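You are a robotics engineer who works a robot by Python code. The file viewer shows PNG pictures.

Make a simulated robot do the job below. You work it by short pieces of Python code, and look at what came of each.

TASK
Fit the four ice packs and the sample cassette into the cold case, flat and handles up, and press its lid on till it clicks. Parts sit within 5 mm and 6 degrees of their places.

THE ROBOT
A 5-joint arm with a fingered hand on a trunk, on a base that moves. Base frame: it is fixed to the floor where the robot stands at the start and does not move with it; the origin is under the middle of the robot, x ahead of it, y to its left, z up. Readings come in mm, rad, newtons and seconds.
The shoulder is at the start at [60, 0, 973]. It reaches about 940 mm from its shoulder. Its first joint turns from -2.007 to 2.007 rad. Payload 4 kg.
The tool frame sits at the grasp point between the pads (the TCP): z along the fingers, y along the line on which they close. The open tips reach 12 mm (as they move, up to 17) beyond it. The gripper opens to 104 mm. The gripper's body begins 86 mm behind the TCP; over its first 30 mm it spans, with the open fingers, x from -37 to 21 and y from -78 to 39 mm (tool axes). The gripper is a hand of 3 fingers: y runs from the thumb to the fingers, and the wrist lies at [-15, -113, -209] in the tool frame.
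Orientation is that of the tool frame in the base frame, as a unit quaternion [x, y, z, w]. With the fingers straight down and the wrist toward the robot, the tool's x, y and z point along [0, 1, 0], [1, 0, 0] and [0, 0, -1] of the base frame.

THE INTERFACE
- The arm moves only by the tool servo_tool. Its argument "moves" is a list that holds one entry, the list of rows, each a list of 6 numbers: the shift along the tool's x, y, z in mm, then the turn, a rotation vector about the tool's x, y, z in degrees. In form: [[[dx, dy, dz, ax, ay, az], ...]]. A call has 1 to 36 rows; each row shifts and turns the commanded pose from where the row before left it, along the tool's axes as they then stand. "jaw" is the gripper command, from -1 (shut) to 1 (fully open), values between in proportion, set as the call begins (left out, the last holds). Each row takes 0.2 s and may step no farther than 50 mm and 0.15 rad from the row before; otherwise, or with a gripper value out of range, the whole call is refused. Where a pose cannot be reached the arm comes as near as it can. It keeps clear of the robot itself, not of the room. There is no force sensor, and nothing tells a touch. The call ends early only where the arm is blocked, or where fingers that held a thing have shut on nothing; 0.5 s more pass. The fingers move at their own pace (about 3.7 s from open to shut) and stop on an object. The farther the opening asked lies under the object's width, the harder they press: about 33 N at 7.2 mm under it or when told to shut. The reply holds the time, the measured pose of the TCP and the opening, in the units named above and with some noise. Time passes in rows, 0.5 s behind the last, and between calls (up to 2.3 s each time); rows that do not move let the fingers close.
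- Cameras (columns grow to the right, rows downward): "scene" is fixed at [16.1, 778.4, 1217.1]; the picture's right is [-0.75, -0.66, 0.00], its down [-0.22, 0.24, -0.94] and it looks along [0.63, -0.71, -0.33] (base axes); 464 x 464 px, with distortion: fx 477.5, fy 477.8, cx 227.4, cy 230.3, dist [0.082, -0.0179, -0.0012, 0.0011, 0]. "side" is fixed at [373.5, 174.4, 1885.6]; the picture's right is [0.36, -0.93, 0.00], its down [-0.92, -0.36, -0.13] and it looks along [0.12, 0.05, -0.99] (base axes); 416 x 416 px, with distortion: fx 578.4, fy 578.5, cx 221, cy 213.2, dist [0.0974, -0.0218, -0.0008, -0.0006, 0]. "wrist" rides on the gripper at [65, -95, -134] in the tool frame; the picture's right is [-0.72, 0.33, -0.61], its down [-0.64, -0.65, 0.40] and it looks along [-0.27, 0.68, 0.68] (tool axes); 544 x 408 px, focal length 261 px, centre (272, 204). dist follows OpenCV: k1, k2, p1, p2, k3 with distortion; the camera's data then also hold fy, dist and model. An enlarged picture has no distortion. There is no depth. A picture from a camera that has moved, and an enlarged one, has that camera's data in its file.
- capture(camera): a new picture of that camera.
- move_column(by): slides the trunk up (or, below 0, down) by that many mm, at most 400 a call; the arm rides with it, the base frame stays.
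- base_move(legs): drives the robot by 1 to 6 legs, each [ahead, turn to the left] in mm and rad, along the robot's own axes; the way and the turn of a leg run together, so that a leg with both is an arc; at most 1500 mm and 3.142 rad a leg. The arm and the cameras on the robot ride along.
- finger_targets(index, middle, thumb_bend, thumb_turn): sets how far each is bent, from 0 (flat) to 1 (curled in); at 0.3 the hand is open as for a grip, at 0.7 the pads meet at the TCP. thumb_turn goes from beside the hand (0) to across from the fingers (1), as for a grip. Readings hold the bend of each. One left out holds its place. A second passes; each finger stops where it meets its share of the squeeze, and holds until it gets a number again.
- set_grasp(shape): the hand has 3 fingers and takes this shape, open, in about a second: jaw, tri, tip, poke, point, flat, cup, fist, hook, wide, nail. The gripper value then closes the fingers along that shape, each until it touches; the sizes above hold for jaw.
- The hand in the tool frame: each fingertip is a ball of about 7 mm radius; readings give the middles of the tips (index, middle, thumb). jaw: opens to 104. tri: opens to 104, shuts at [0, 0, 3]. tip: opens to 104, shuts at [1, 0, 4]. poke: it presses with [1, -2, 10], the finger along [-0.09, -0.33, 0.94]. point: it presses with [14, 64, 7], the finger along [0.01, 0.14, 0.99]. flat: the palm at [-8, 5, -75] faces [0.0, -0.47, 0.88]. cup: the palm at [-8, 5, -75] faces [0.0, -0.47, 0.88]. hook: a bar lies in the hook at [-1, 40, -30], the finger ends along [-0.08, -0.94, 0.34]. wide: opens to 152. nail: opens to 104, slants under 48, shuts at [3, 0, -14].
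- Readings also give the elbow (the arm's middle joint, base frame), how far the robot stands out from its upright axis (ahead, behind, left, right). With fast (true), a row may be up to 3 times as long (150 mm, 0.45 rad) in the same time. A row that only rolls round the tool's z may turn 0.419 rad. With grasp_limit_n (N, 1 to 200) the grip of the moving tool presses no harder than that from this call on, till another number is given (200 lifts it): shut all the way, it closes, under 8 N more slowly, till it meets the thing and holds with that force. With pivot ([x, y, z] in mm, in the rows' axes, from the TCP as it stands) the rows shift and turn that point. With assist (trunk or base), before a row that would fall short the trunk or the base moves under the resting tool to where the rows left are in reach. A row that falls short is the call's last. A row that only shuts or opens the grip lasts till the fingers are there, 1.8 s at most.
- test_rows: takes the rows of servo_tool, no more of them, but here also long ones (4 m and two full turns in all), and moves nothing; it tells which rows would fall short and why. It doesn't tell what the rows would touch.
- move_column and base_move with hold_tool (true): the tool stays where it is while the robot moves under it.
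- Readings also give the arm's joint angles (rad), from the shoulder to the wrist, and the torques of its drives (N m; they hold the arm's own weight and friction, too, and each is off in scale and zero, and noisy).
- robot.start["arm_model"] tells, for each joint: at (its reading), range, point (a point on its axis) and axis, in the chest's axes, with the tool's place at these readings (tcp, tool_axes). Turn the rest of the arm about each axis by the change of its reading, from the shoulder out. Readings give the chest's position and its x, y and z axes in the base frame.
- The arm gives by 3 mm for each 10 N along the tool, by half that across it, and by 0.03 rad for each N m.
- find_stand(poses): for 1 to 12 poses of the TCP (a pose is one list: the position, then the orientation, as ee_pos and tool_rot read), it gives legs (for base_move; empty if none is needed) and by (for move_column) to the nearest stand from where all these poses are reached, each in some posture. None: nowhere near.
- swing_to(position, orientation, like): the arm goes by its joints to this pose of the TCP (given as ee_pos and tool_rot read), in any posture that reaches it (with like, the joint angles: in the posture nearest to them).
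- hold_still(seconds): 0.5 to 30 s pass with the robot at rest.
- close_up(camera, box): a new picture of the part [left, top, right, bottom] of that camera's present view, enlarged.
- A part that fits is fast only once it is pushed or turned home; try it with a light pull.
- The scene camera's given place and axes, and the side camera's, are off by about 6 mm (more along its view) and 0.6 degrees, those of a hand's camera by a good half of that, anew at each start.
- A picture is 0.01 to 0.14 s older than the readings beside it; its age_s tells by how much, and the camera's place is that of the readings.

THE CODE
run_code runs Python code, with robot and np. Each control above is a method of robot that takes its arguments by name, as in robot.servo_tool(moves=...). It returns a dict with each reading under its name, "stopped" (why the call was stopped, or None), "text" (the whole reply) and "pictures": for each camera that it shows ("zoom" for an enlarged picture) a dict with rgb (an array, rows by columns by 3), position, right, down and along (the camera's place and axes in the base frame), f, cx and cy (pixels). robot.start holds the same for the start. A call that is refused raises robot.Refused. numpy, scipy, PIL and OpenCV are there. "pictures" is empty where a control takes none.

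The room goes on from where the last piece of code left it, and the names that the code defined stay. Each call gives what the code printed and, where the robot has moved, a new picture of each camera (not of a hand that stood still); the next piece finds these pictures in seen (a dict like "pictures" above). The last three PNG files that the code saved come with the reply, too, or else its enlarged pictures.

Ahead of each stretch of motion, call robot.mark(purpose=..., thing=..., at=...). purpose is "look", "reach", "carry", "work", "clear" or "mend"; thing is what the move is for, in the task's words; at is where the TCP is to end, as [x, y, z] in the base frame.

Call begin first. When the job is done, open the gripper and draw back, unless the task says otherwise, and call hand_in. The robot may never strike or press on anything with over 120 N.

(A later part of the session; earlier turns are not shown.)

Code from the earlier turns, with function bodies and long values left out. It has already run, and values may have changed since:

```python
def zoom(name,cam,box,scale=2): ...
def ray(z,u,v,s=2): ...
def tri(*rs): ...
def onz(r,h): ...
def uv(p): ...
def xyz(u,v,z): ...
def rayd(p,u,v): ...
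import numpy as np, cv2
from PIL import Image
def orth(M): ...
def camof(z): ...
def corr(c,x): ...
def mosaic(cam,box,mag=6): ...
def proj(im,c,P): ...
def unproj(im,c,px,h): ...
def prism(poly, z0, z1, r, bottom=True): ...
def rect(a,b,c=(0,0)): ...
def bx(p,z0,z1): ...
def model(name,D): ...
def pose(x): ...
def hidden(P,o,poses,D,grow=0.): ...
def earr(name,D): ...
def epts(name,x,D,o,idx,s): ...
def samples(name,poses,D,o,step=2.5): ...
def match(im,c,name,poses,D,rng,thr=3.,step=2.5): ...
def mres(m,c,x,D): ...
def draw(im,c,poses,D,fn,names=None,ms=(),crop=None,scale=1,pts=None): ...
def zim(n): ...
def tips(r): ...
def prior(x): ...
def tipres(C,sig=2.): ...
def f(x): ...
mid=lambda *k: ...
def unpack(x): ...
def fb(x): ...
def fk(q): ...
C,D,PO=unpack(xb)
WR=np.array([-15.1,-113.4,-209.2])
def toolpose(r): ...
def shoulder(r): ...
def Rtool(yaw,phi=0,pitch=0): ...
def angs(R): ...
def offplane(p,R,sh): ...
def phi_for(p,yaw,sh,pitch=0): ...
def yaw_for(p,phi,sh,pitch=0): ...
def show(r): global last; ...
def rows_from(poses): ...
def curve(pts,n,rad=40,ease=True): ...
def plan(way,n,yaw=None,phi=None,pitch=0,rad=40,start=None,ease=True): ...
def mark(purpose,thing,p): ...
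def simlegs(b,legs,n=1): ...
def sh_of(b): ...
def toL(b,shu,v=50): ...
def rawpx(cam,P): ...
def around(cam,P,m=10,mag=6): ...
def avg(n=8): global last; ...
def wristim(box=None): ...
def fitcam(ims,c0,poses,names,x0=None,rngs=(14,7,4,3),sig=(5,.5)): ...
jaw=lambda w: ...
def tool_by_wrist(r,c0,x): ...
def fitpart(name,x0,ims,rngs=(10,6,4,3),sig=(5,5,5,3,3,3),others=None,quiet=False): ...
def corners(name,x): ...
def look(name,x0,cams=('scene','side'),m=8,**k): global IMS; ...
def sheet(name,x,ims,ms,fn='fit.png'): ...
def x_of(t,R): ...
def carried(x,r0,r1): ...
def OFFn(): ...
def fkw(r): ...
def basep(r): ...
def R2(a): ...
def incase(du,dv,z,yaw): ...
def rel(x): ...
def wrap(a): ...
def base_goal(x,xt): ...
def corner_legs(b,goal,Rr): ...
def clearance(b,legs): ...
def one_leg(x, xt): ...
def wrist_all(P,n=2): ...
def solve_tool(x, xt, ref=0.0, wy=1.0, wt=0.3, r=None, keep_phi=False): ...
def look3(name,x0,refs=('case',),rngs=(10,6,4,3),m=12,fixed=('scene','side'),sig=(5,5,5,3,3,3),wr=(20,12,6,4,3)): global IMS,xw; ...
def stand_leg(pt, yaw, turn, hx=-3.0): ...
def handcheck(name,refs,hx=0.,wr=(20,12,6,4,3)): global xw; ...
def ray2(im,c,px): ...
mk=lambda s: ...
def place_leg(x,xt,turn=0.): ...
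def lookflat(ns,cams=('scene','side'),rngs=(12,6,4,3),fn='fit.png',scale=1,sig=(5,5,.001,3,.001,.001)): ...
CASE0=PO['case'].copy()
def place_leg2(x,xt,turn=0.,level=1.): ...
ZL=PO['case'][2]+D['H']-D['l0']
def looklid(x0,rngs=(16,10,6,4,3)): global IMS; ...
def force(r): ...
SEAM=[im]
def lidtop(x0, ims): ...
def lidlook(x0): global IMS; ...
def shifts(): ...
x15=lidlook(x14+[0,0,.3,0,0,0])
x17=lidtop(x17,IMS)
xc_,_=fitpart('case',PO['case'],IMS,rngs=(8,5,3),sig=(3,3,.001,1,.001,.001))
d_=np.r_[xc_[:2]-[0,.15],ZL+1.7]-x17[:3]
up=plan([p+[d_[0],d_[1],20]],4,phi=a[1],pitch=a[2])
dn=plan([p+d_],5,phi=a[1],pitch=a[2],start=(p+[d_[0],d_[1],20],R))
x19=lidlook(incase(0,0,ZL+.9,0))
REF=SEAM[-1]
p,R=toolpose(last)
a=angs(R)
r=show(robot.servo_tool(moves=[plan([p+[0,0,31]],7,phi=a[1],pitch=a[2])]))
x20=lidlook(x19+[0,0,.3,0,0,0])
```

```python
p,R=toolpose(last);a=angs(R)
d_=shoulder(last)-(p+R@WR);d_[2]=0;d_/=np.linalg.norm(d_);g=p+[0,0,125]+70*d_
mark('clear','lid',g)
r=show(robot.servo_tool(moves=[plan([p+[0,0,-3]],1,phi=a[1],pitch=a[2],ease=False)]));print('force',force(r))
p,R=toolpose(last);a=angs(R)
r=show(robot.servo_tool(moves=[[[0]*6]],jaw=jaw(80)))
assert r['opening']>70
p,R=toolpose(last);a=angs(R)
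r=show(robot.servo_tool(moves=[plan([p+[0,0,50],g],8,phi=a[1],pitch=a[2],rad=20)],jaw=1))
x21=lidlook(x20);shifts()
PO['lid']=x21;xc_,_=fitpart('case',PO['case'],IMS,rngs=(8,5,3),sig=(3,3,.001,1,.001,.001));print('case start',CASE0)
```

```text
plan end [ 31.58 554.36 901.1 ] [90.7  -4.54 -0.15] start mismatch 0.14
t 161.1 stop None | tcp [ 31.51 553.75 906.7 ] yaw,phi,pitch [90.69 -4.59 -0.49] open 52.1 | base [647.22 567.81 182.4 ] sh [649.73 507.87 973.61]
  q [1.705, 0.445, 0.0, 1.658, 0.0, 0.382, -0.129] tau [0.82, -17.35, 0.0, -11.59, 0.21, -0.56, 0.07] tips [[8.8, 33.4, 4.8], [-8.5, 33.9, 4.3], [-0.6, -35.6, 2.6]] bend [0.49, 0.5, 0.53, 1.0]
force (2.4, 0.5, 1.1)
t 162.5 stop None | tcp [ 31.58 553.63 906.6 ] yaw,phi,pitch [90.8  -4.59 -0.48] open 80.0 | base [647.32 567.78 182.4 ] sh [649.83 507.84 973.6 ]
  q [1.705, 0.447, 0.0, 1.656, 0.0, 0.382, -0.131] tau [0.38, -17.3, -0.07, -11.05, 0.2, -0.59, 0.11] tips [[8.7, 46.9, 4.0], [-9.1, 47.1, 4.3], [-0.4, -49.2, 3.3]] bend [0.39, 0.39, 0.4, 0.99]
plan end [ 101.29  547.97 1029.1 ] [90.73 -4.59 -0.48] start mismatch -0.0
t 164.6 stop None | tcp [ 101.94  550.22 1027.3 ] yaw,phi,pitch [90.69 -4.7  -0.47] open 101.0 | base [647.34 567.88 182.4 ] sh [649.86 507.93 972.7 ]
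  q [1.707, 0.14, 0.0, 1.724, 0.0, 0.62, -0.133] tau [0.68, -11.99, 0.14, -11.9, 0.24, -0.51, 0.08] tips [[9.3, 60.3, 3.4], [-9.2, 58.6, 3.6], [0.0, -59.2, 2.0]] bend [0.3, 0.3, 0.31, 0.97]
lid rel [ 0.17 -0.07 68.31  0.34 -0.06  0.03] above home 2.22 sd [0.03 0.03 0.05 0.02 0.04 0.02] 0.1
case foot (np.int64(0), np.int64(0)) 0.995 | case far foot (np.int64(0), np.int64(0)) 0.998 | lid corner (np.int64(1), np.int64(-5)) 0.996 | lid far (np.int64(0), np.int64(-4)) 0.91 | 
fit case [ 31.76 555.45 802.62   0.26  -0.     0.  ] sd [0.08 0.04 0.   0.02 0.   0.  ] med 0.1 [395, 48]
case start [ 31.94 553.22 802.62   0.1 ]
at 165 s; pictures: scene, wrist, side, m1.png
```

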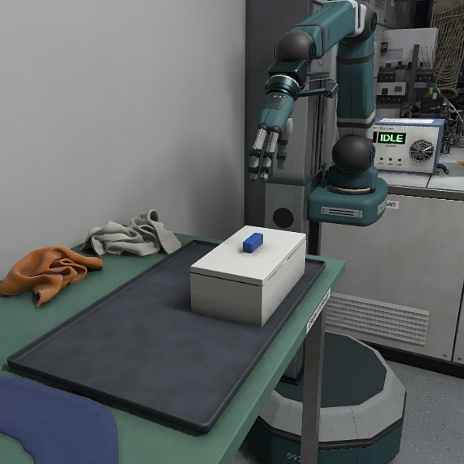

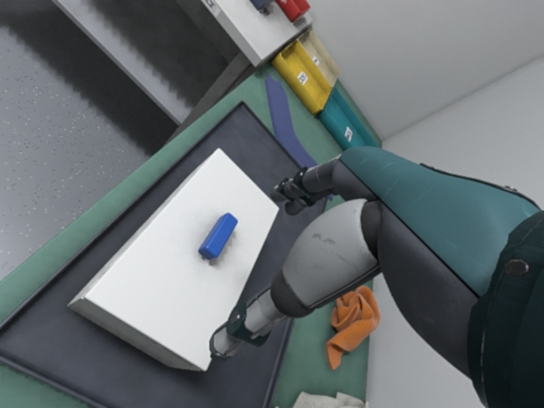

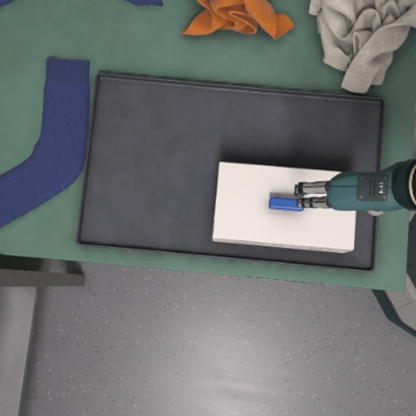

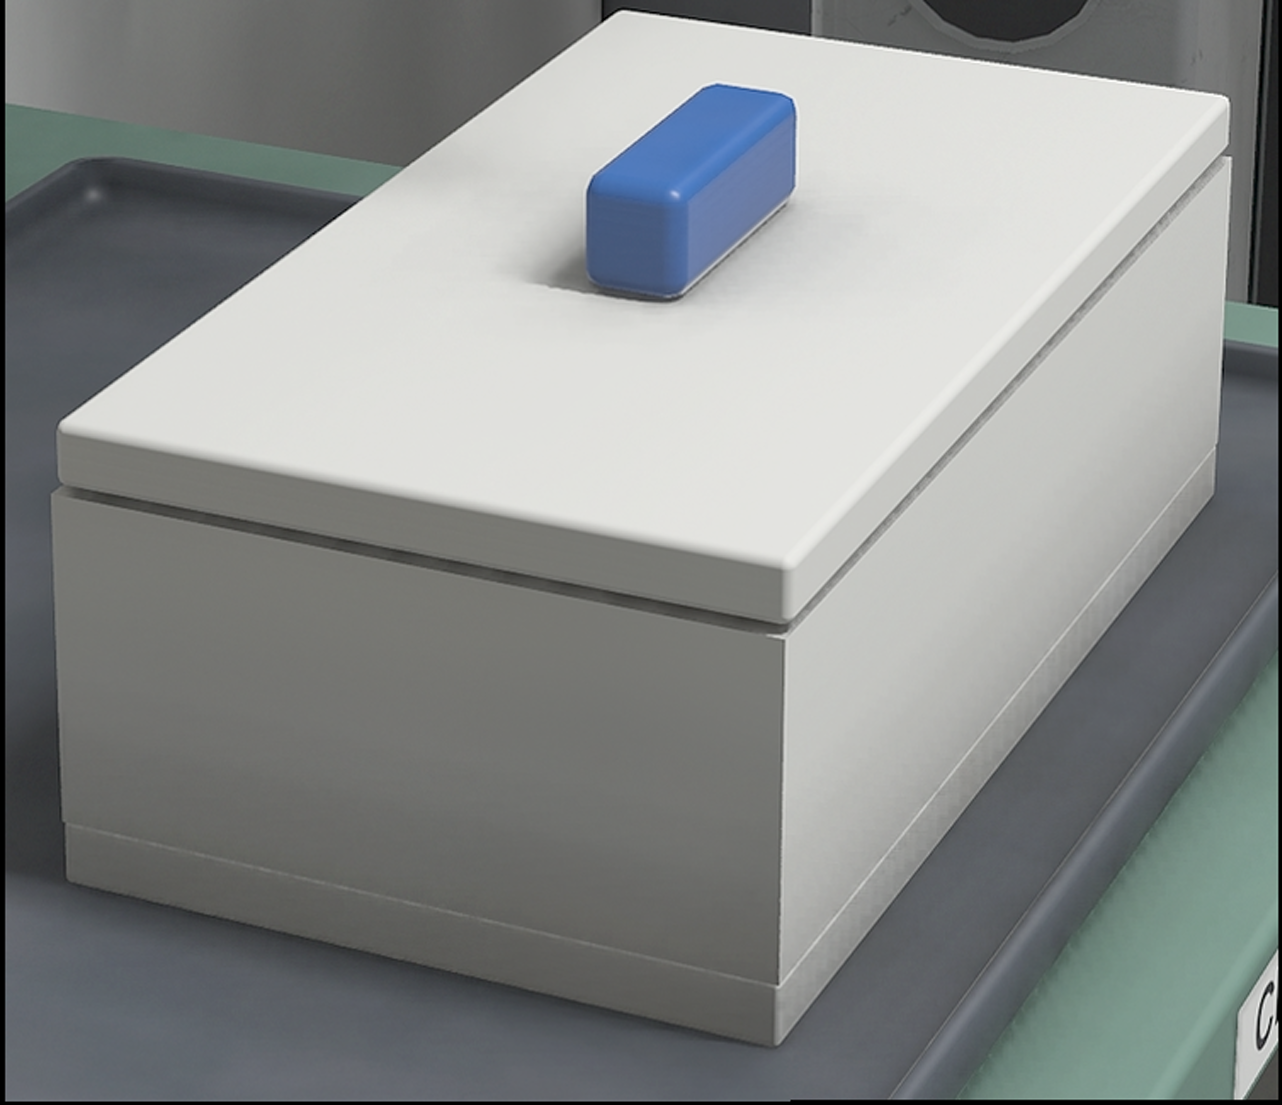

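```python
import inspect
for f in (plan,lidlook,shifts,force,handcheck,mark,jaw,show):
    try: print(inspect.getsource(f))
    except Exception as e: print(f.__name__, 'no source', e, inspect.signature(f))
p,R=toolpose(last); print(p,angs(R))
x=lidlook(incase(0,0,ZL+2.0,0))
print(x)
print(shifts())
print(PO['lid'],PO['case'],ZL,D['l1'])
```

```text
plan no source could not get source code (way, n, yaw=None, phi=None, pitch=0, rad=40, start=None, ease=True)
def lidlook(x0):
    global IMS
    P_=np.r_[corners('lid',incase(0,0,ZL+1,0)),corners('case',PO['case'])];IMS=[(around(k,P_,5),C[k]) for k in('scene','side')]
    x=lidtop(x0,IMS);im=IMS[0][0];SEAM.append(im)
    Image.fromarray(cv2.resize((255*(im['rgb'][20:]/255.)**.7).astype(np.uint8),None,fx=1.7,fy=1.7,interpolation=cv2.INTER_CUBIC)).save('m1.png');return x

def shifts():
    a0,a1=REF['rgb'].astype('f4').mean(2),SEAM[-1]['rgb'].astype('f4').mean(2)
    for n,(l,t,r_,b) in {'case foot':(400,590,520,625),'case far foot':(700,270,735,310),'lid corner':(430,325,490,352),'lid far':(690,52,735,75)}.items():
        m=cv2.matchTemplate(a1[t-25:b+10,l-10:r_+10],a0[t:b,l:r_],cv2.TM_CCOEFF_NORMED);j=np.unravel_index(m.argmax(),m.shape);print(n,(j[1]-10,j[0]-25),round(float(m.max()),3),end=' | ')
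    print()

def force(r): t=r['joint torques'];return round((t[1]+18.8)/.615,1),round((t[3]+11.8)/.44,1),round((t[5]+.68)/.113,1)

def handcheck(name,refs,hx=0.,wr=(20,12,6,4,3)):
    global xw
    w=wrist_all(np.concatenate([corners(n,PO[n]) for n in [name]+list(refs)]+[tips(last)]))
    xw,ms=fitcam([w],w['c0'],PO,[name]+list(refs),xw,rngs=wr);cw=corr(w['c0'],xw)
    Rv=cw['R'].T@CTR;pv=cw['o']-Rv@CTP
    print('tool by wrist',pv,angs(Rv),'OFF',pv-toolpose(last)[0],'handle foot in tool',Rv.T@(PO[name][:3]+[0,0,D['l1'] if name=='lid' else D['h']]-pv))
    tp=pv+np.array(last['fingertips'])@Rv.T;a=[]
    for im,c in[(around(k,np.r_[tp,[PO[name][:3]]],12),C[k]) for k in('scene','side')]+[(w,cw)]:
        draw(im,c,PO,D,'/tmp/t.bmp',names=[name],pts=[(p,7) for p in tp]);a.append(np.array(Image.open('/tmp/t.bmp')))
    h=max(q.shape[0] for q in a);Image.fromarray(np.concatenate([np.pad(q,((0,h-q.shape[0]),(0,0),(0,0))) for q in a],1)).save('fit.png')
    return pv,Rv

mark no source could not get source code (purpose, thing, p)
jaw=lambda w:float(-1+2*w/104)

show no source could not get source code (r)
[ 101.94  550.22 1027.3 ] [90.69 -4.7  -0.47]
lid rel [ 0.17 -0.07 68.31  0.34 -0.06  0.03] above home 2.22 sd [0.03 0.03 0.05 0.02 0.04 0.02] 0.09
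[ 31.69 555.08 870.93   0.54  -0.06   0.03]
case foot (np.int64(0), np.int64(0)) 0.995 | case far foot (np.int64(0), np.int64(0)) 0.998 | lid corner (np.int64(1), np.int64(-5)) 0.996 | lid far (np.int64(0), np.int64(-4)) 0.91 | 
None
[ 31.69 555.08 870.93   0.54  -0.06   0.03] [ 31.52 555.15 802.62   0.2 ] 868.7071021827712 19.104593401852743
at 165 s; pictures: m1.png
```

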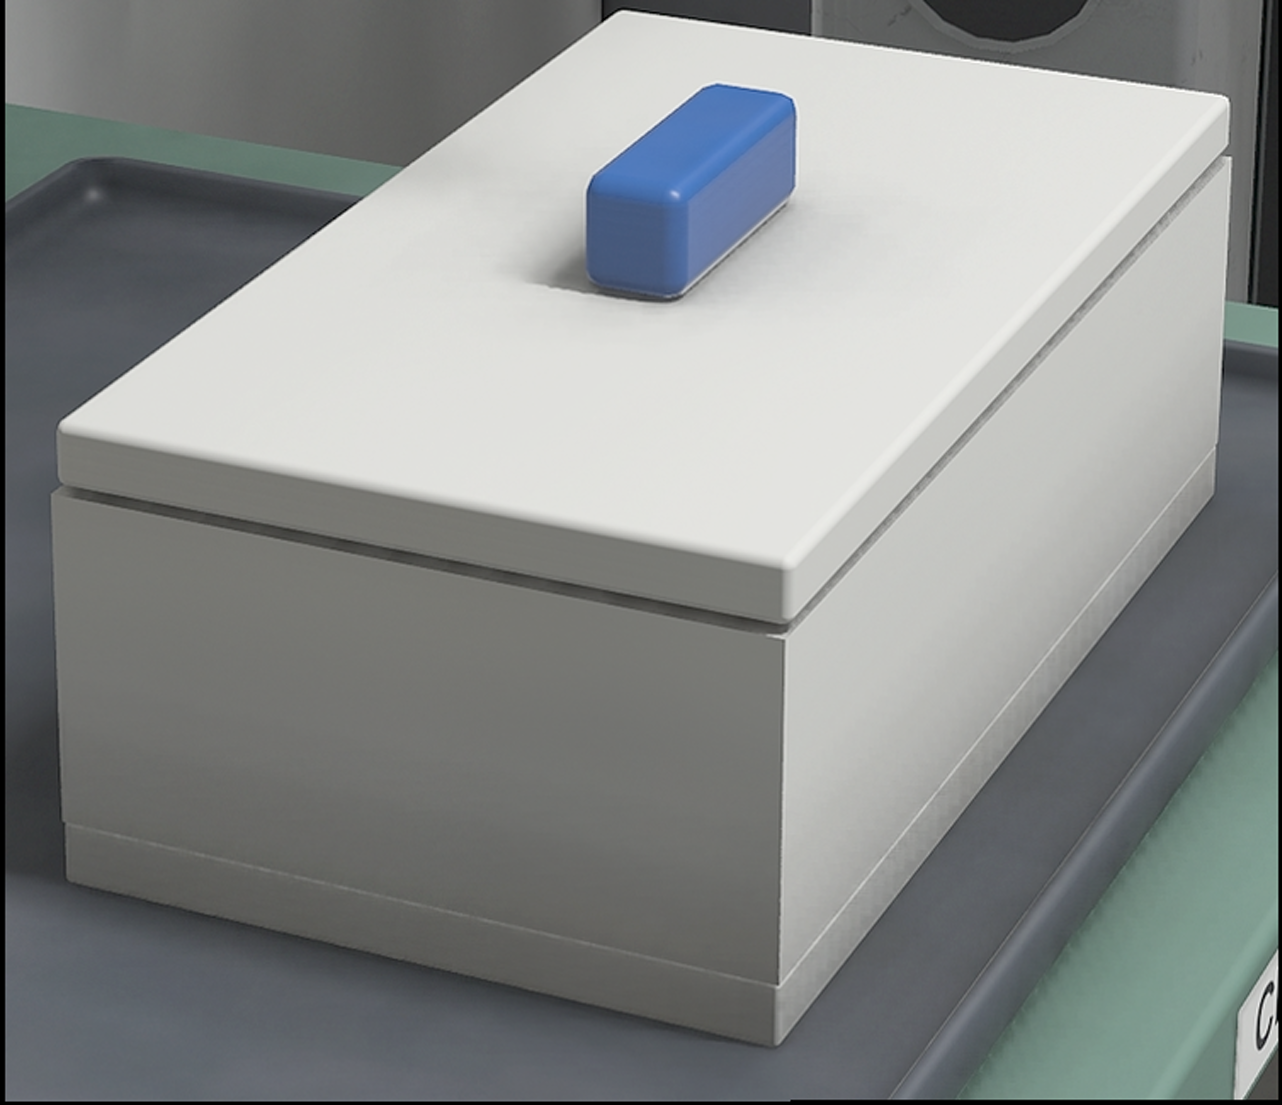

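```python
def g(im): return (255*(im['rgb']/255.)**.7).astype(np.uint8)
a=g(REF)[250:420,20:560];b=g(SEAM[-1])[250:420,20:560]
Image.fromarray(cv2.resize(np.concatenate([a,b],0),None,fx=2.5,fy=2.5,interpolation=cv2.INTER_CUBIC)).save('cmp.png')
GL=PO['lid'][:3]+[0,0,D['l1']+11]-Rtool(90.3,-4.6)@[-1.4,.6,7.5]
print(GL,GL-np.array([-1,0,1.5]))
rows=plan([[32.0,554.2,975],[32.0,554.2,935]],9,yaw=90.6,phi=-4.6,pitch=-.3)
print(np.round(rows,2))
print(robot.test_rows(moves=[rows])['text'][:400])
print(last['text'])
```

```text
[ 32.3  553.09 908.39] [ 33.3  553.09 906.89]
plan end [ 32.  554.2 935. ] [90.8 -4.6 -0.3] start mismatch -0.03
[[-0.02  3.97  3.04  0.01  0.   -0.01]
 [-0.06  9.65  7.38  0.02  0.01 -0.03]
 [-0.1  14.19 10.84  0.02  0.02 -0.04]
 [-0.1  14.14 10.92  0.02  0.02 -0.04]
 [ 0.05 13.13 12.09  0.02  0.02 -0.03]
 [ 0.41 10.49 14.37  0.02  0.02 -0.02]
 [ 1.11  3.78 17.19  0.02  0.02  0.  ]
 [ 0.98 -0.07 12.11  0.02  0.01  0.01]
 [ 0.4  -0.03  4.99  0.01  0.    0.  ]]
every row is in reach
fingertips at the last pose, as now bent (base frame): [[515.0, 175.0, 931.0], [532.0, 180.0, 932.0], [557.0, 64.0, 933.0]]
t: 164.6
ee_pos: [557.1, 52.7, 1027.3]
tool_rot: [-0.144, 0.989, 0.01, 0.04]
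opening: 101.0
shape: tri
bend: [0.3, 0.3, 0.31, 0.97]
fingertips: [[9.3, 60.3, 3.4], [-9.2, 58.6, 3.6], [0.0, -59.2, 2.0]]
joint angles: [1.707, 0.14, 0.0, 1.724, 0.0, 0.62, -0.133]
joint torques: [0.68, -11.99, 0.14, -11.9, 0.24, -0.51, 0.08]
elbow: [652.2, -401.0, 1303.0]
joints allow a turn about the tool's z of: [0.0, 0.0]
trunk travel left (down, up): [-486.0, 504.0]
robot x, y, heading: [724.1, -473.8, -2.824]
stands out: [286.0, 286.0, 326.0, 621.0]
chest position: [723.5, -467.0, 972.7]
chest axes: [[-0.9494, -0.314, 0.0], [0.314, -0.9494, -0.0001], [0.0, -0.0001, 1.0]]
at 165 s; pictures: scene, wrist, side, cmp.png
```

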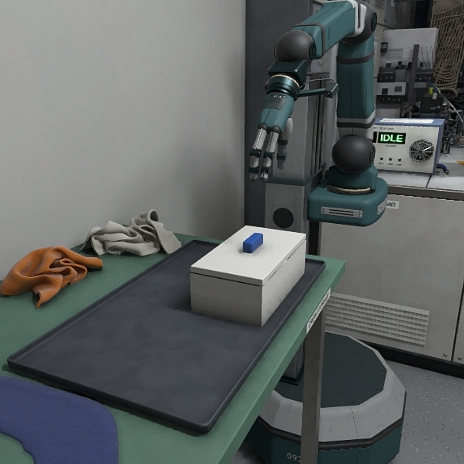

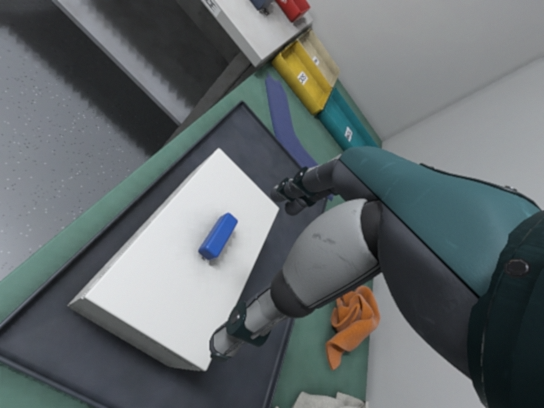

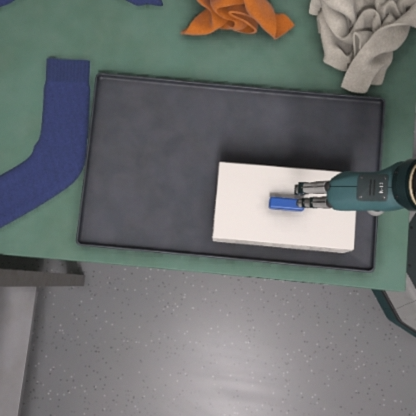

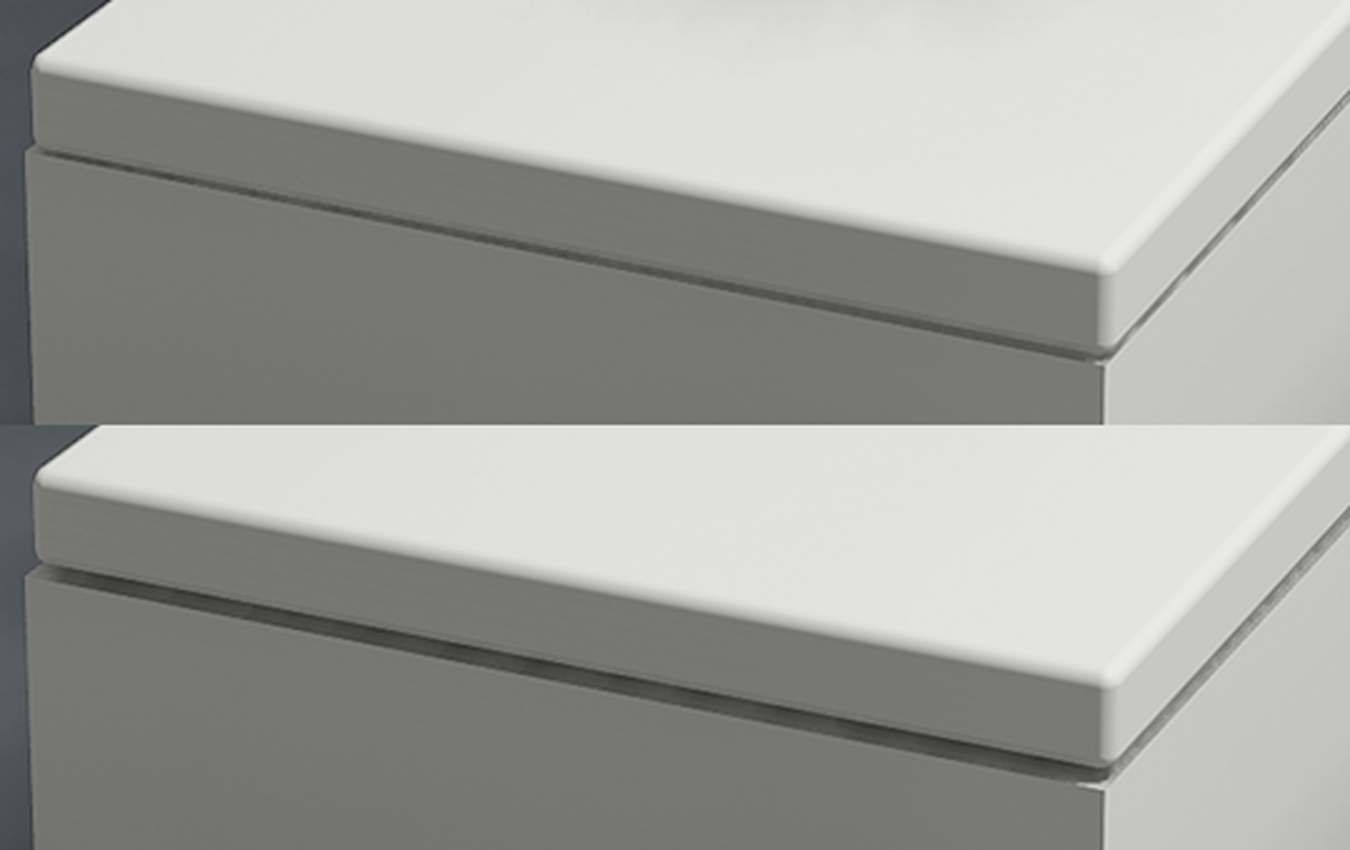

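```python
G=np.array([32.3,554.0,906.3])
mark('mend','lid',G)
rows=plan([[G[0],G[1],970],G],11,yaw=90.5,phi=-4.6,pitch=-.3)
r=robot.servo_tool(moves=[rows],jaw=jaw(76));show(r)
print(force(r))
pv,Rv=handcheck('lid',['case'])
```

```text
plan end [ 32.3 554.  906.3] [90.81 -4.6  -0.3 ] start mismatch -0.03
t 167.0 stop None | tcp [ 32.4 553.6 905.6] yaw,phi,pitch [90.8  -4.57 -0.37] open 75.2 | base [647.25 567.91 182.4 ] sh [649.76 507.96 972.7 ]
  q [1.703, 0.445, 0.0, 1.658, 0.0, 0.384, -0.129] tau [0.67, -17.5, 0.06, -11.0, 0.22, -0.62, 0.06] tips [[9.4, 44.5, 3.4], [-9.2, 45.6, 3.8], [-0.1, -46.0, 3.4]] bend [0.41, 0.41, 0.41, 0.99]
(2.1, 1.8, 0.5)
cam fit [ 3.56 -6.56  5.89  0.38 -0.28 -0.88] med 0.5573026460373152 359
tool by wrist [ 33.42 551.25 909.12] [90.05 -4.75 -0.11] OFF [ 1.02 -2.36  3.52] handle foot in tool [-2.24  1.69 19.35]
at 167 s; pictures: scene, wrist, side, fit.png
```

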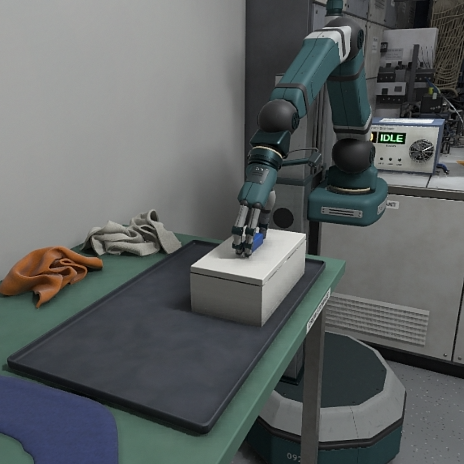

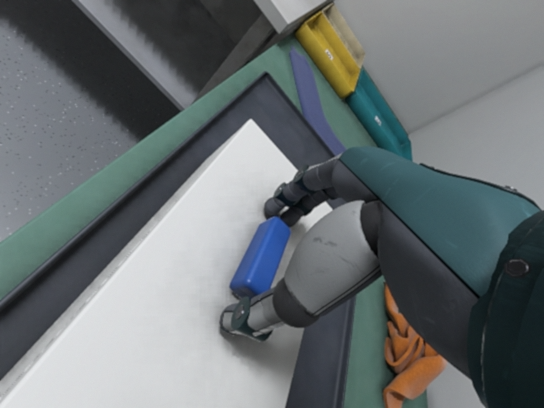

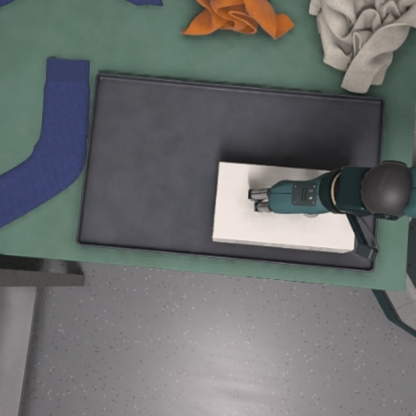

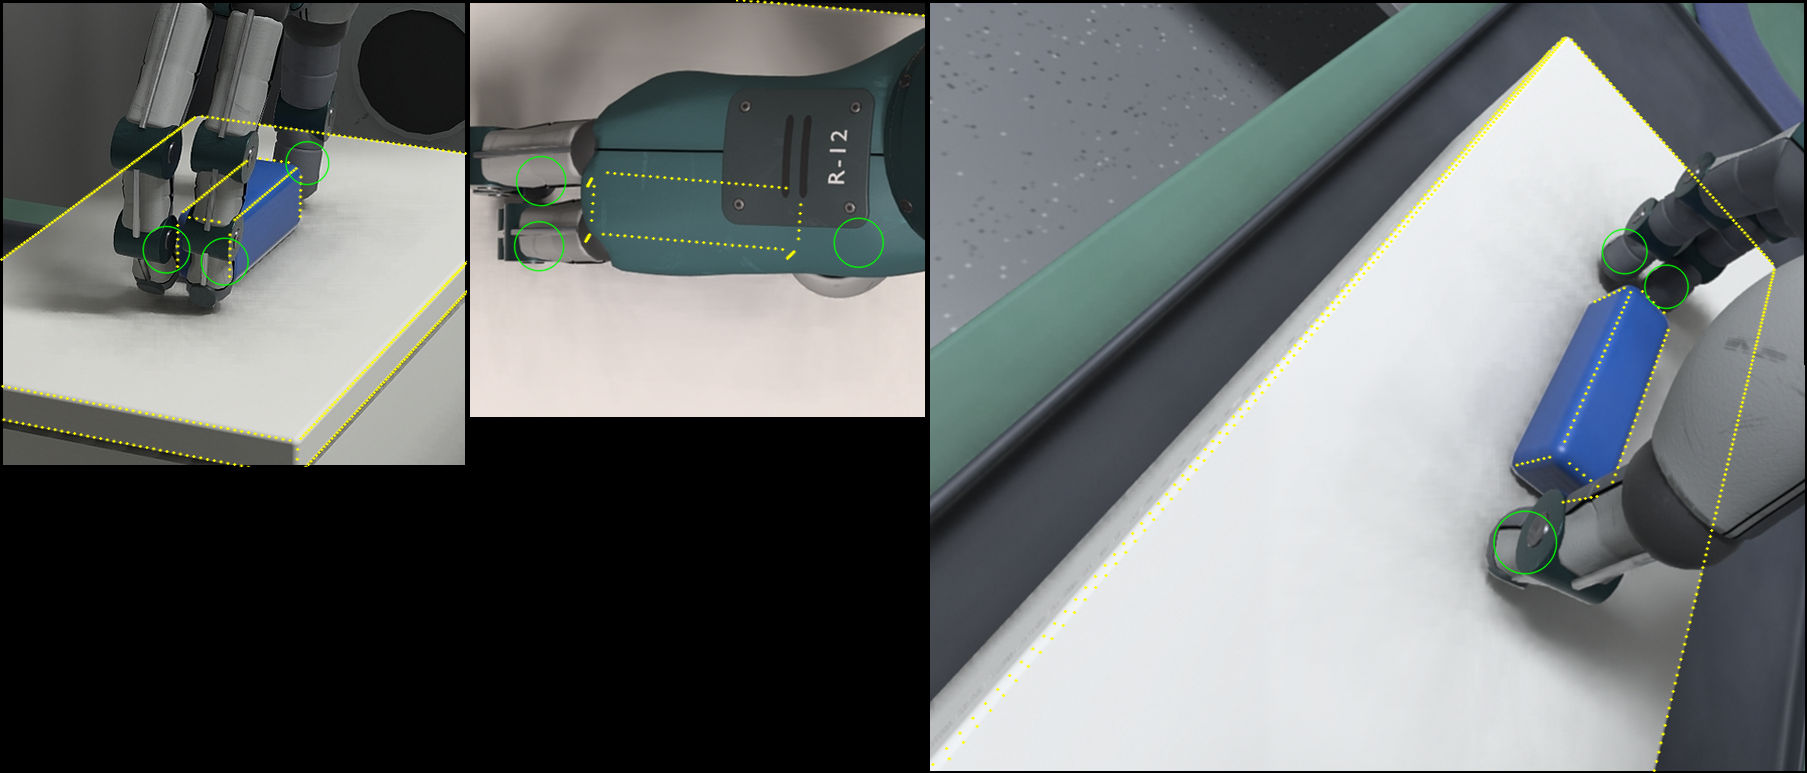

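```python
p0,R0=toolpose(last)
mark('mend','lid',p0+[0,0,24])
r=robot.servo_tool(moves=[[[0,0,0,0,0,0]]],jaw=-1,grasp_limit_n=18);show(r);print(force(r))
xg=lidlook(PO['lid']);shifts()
pg,Rg=toolpose(last)
def vert(dzs,R=Rg): return [[*map(float,R.T@np.array([0,0,d])),0,0,0] for d in dzs]
if 45<r['opening']<66:
    r=robot.servo_tool(moves=[vert([2,5,7,7,3])]);show(r);print(force(r))
    xl=lidlook(xg+np.array([0,0,toolpose(last)[0][2]-pg[2],0,0,0]))
```

```text
t 168.6 stop None | tcp [ 32.43 553.7  905.8 ] yaw,phi,pitch [90.8  -4.57 -0.37] open 54.0 | base [647.25 567.91 182.4 ] sh [649.76 507.96 972.7 ]
  q [1.703, 0.445, 0.0, 1.656, 0.0, 0.384, -0.129] tau [0.32, -17.18, 0.18, -11.6, 0.2, -0.61, 0.08] tips [[8.7, 33.5, 3.8], [-8.9, 34.5, 4.3], [0.2, -35.6, 3.1]] bend [0.49, 0.49, 0.5, 1.0]
(2.6, 0.5, 0.6)
lid rel [-0.2  -0.01 68.21  0.35  0.04  0.01] above home 2.12 sd [0.03 0.03 0.06 0.02 0.06 0.03] 0.1
case foot (np.int64(0), np.int64(0)) 0.995 | case far foot (np.int64(0), np.int64(0)) 0.998 | lid corner (np.int64(0), np.int64(-4)) 0.997 | lid far (np.int64(0), np.int64(-3)) 0.918 | 
t 170.0 stop None | tcp [ 31.8  551.49 930.8 ] yaw,phi,pitch [90.8  -4.36 -0.52] open 52.9 | base [647.22 567.81 182.4 ] sh [649.73 507.87 972.7 ]
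  q [1.7, 0.419, 0.0, 1.623, 0.0, 0.443, -0.127] tau [0.67, -17.8, -0.04, -12.08, 0.21, -0.73, 0.12] tips [[8.7, 33.5, 3.8], [-7.9, 33.5, 4.2], [0.2, -35.6, 3.1]] bend [0.49, 0.49, 0.5, 1.0]
(1.6, -0.6, -0.4)
lid rel [-1.88 -2.94 95.53  1.14 -1.73  1.9 ] above home 29.44 sd [0.1  0.07 0.17 0.08 0.16 0.22] 0.22
at 170 s; pictures: scene, wrist, side, m1.png
```

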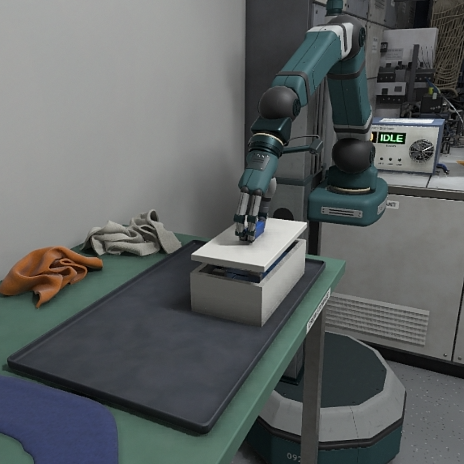

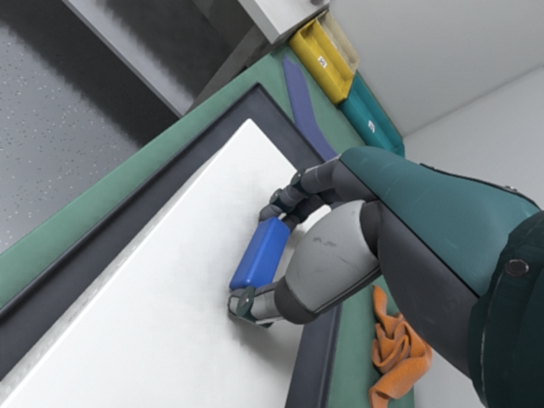

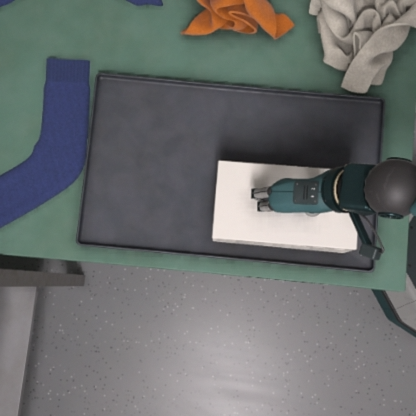

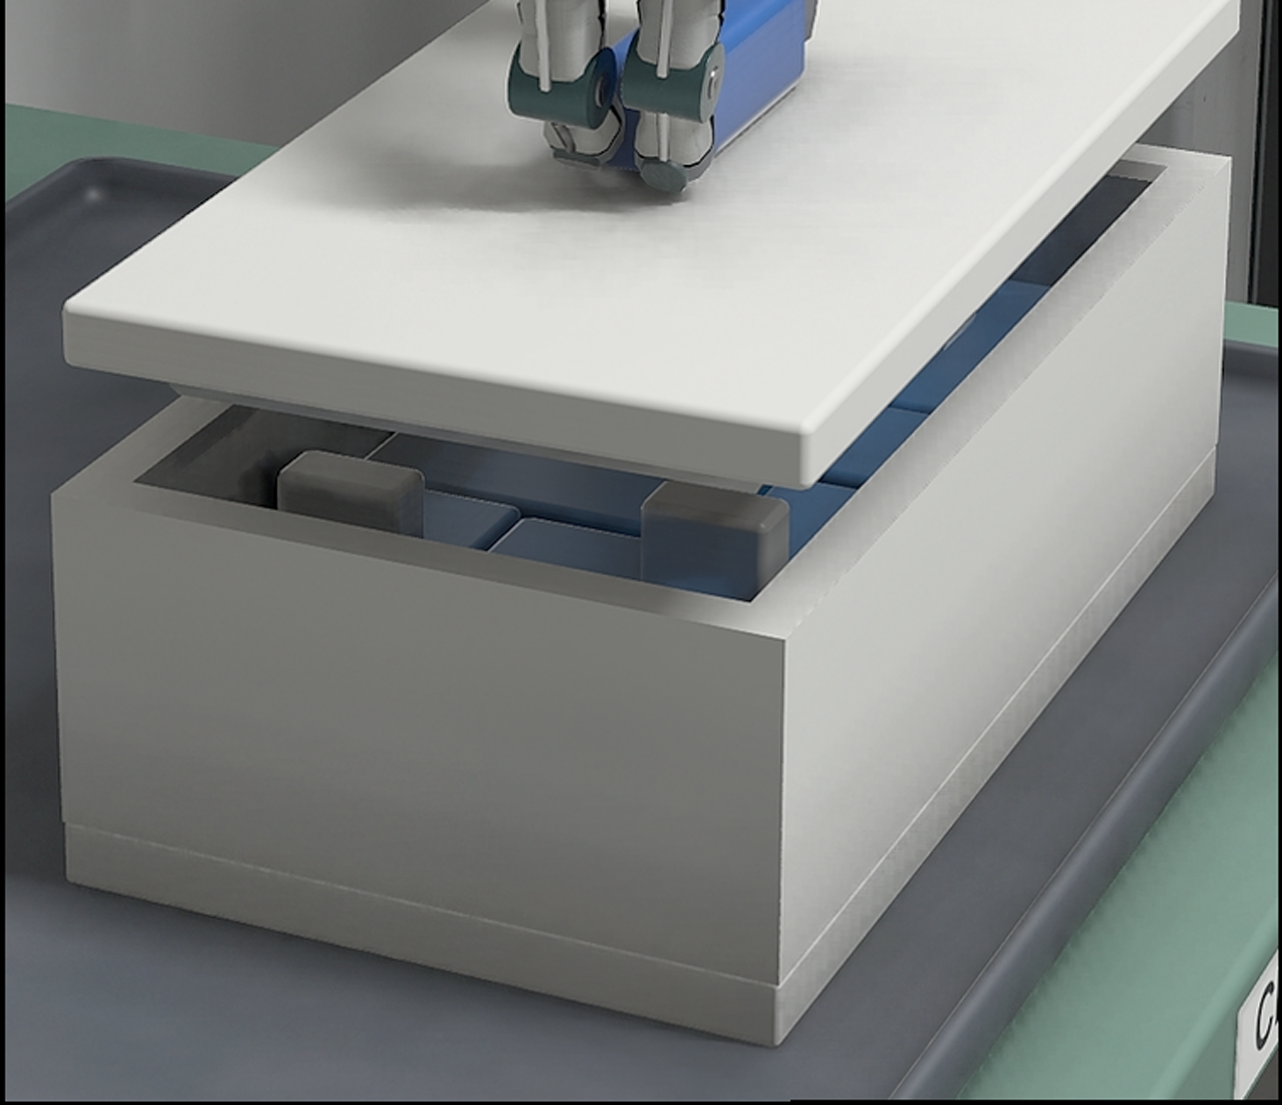

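```python
p,R=toolpose(last)
steps=[[.5,1.0,-3],[.6,1.2,-6],[0,0,-6],[0,0,-5],[0,0,-4],[0,0,-2.5]]
mark('mend','lid',p+np.sum(steps,0))
r=robot.servo_tool(moves=[[[*map(float,R.T@np.array(s,float)),0,0,0] for s in steps]]);show(r);print(force(r))
x=lidlook(incase(0,0,ZL+2.4,0));shifts()
```

```text
t 171.5 stop None | tcp [ 32.82 554.32 906.7 ] yaw,phi,pitch [90.69 -4.49 -0.62] open 52.0 | base [647.59 568.02 182.4 ] sh [650.1  508.07 972.81]
  q [1.703, 0.445, 0.0, 1.662, 0.0, 0.377, -0.129] tau [-0.02, -14.17, -0.04, -8.86, 0.23, -0.23, 0.09] tips [[8.7, 33.5, 3.8], [-8.6, 33.9, 4.3], [0.2, -35.6, 3.1]] bend [0.49, 0.49, 0.52, 1.0]
(7.5, 6.7, 4.0)
lid rel [ 0.24  0.26 68.09  0.06  0.07 -0.02] above home 2.0 sd [0.03 0.03 0.06 0.02 0.06 0.03] 0.11
case foot (np.int64(0), np.int64(0)) 0.996 | case far foot (np.int64(0), np.int64(0)) 0.998 | lid corner (np.int64(-2), np.int64(-4)) 0.993 | lid far (np.int64(0), np.int64(-3)) 0.923 |
at 171 s; pictures: scene, wrist, side, m1.png
```

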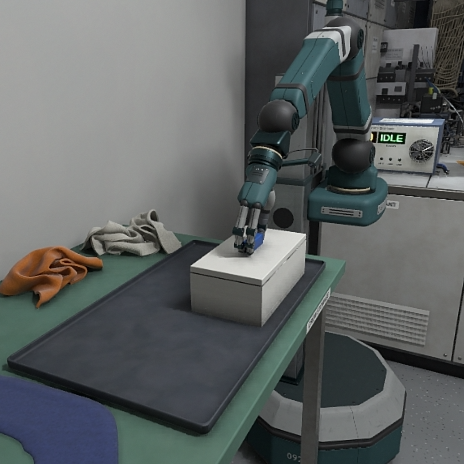

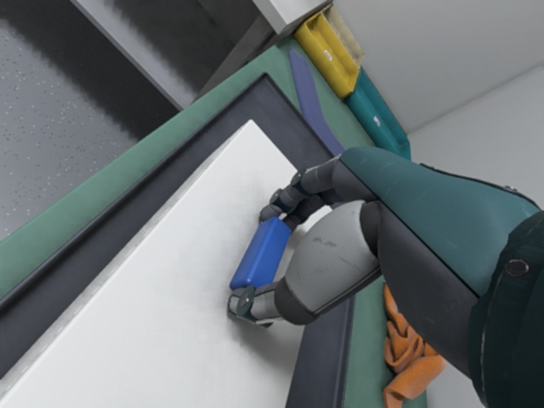

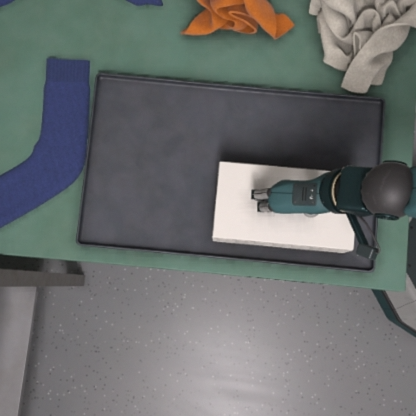

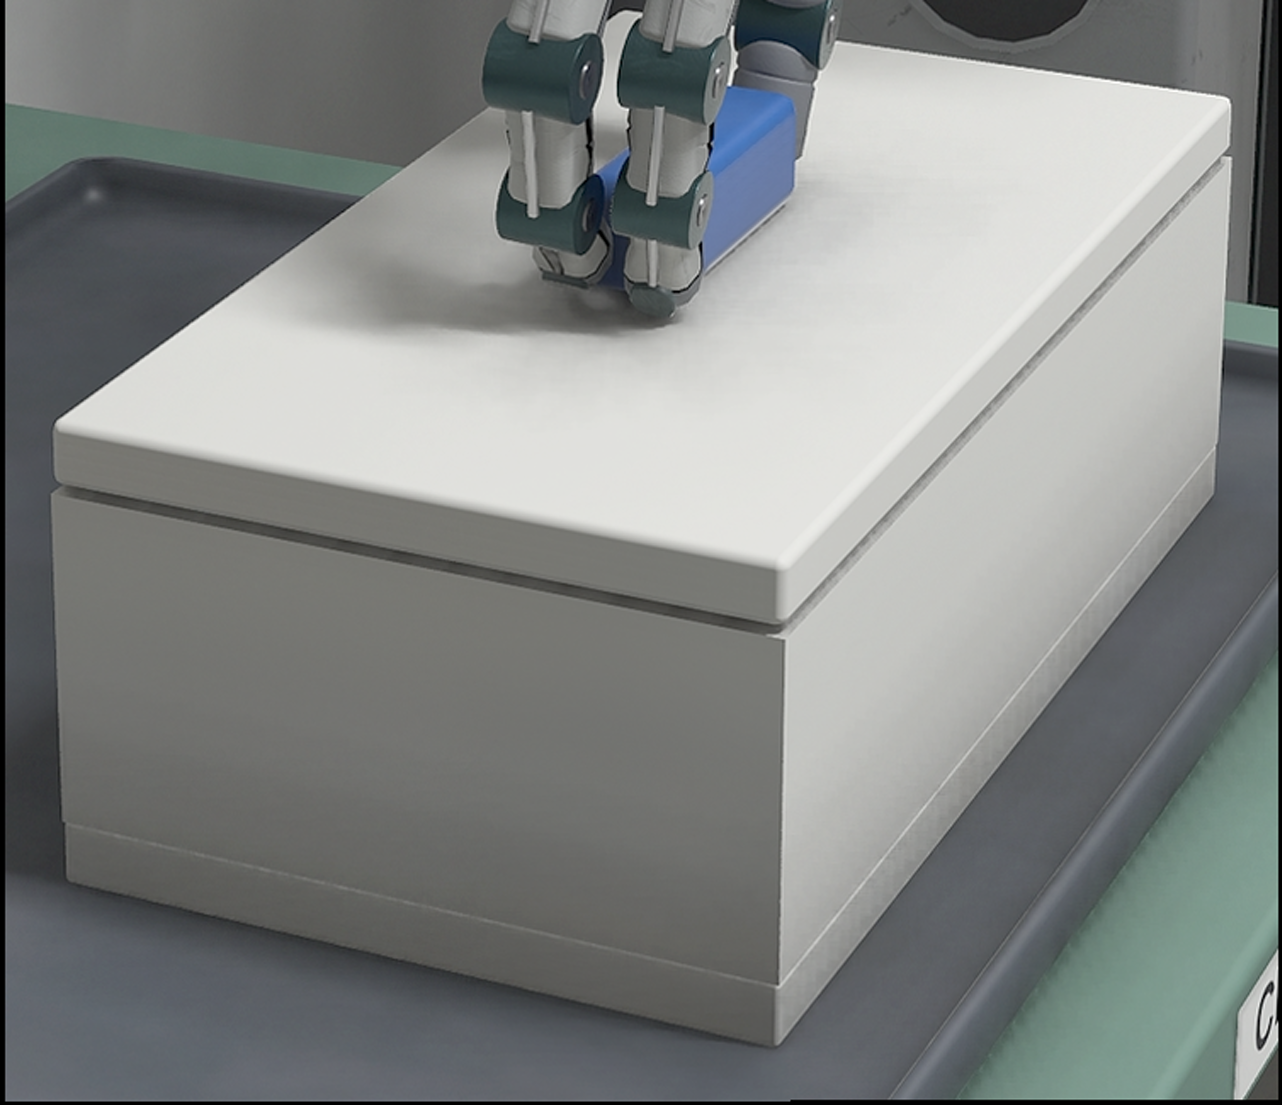

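```python
p,R=toolpose(last)
mark('work','lid',p+[0,0,-2])
r=robot.servo_tool(moves=[vert([-3,-4,-4,-4,-4,-3,0],R)]);show(r);print(force(r))
x=lidlook(incase(0,0,ZL+1.2,0));shifts()
```

```text
t 172.9 stop None | tcp [ 31.59 553.31 903.8 ] yaw,phi,pitch [90.6  -4.56 -1.08] open 52.4 | base [649.01 567.51 182.41] sh [651.53 507.56 972.48]
  q [1.703, 0.454, 0.0, 1.663, 0.0, 0.358, -0.127] tau [2.31, 7.34, -0.11, 8.64, 0.23, 2.51, -0.19] tips [[8.7, 33.5, 3.8], [-8.6, 33.9, 4.3], [-0.7, -34.4, 2.4]] bend [0.49, 0.5, 0.5, 1.0]
(42.5, 46.5, 28.2)
lid rel [-0.02  0.1  66.94  0.06  0.05  0.  ] above home 0.85 sd [0.03 0.03 0.06 0.02 0.06 0.03] 0.11
case foot (np.int64(0), np.int64(0)) 0.994 | case far foot (np.int64(0), np.int64(0)) 0.996 | lid corner (np.int64(-2), np.int64(0)) 0.998 | lid far (np.int64(0), np.int64(0)) 0.985 |
at 173 s; pictures: scene, wrist, side, m1.png
```

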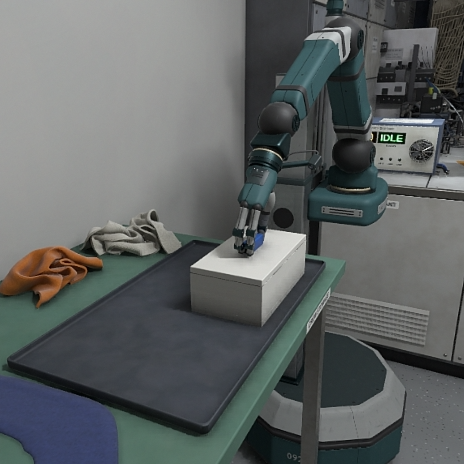

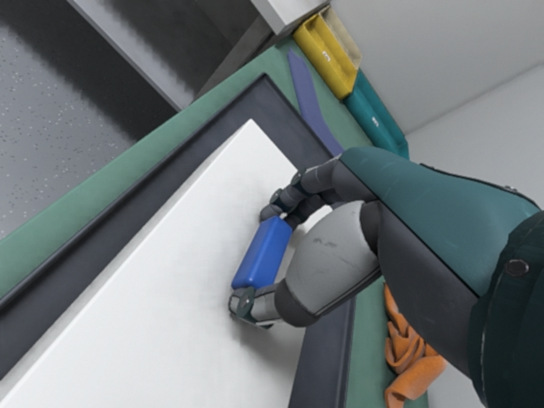

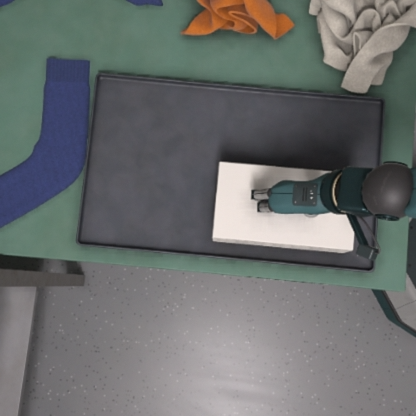

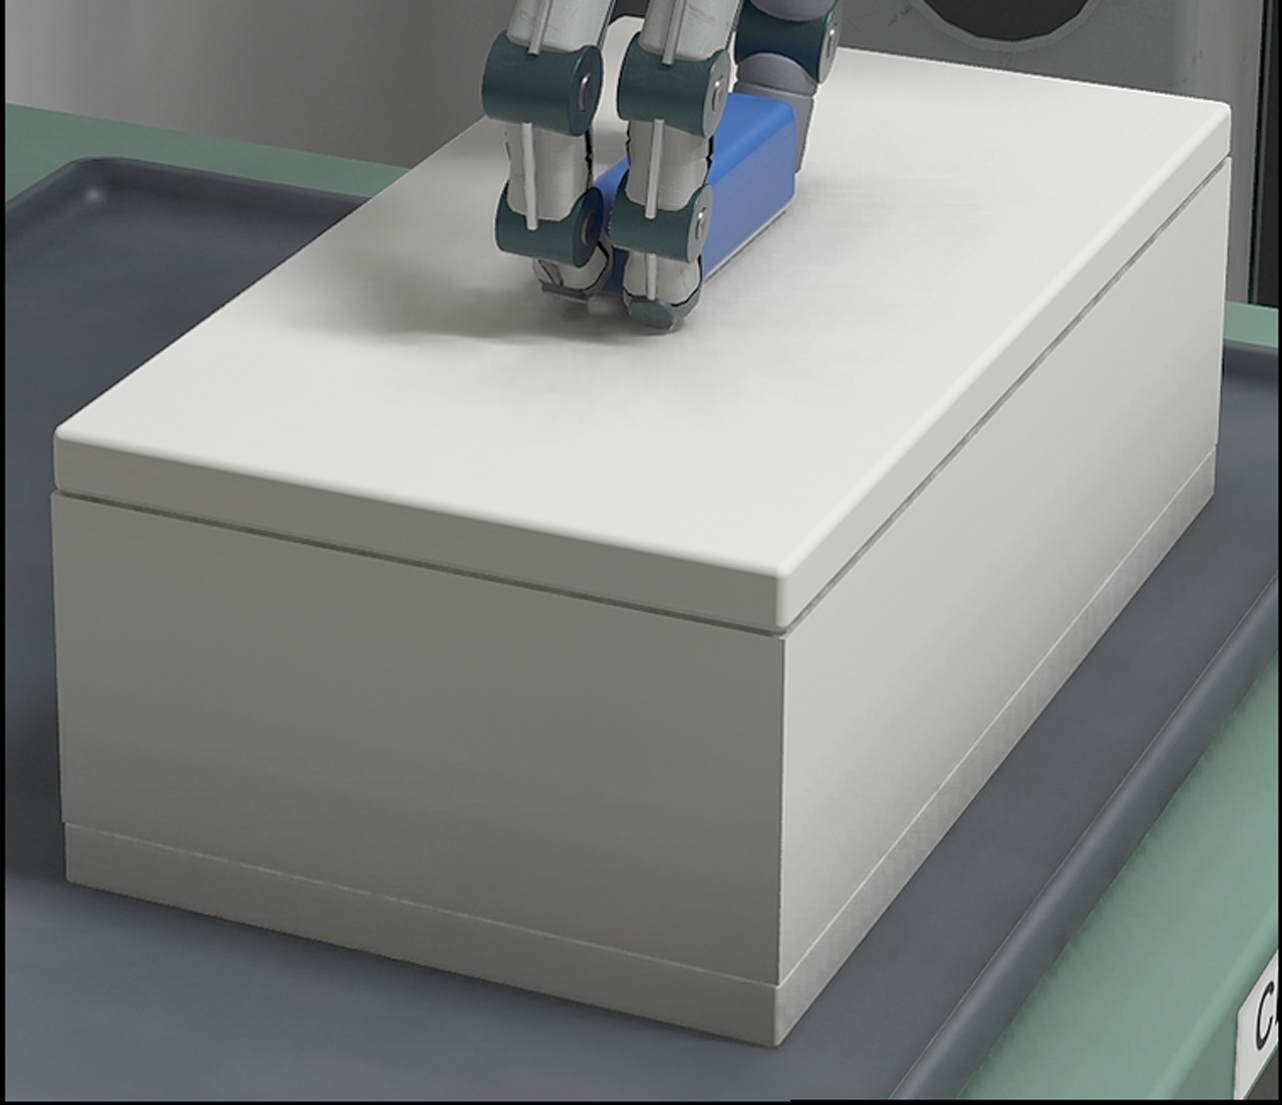

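```python
p,_=toolpose(last)
mark('work','lid',p+[0,0,1])
r=robot.servo_tool(moves=[vert([4,6,6,4,2.5,1.5],R)]);show(r);print(force(r))
x=lidlook(incase(0,0,ZL+1.2,0));shifts()
```

```text
t 174.2 stop None | tcp [ 32.65 553.74 905.5 ] yaw,phi,pitch [90.58 -4.6  -0.61] open 51.7 | base [646.92 568.21 182.4 ] sh [649.42 508.27 971.59]
  q [1.703, 0.443, 0.0, 1.663, 0.0, 0.375, -0.129] tau [1.36, -18.16, 0.08, -11.16, 0.22, -0.26, 0.05] tips [[8.7, 33.5, 3.8], [-8.6, 33.9, 4.3], [-0.1, -34.3, 3.1]] bend [0.49, 0.49, 0.53, 1.0]
(1.0, 1.5, 3.7)
lid rel [-0.    0.13 67.    0.06  0.04 -0.  ] above home 0.92 sd [0.03 0.03 0.06 0.02 0.06 0.03] 0.1
case foot (np.int64(0), np.int64(0)) 0.984 | case far foot (np.int64(0), np.int64(-1)) 0.988 | lid corner (np.int64(-2), np.int64(0)) 0.996 | lid far (np.int64(0), np.int64(0)) 0.965 |
at 174 s; pictures: scene, wrist, side, m1.png
```

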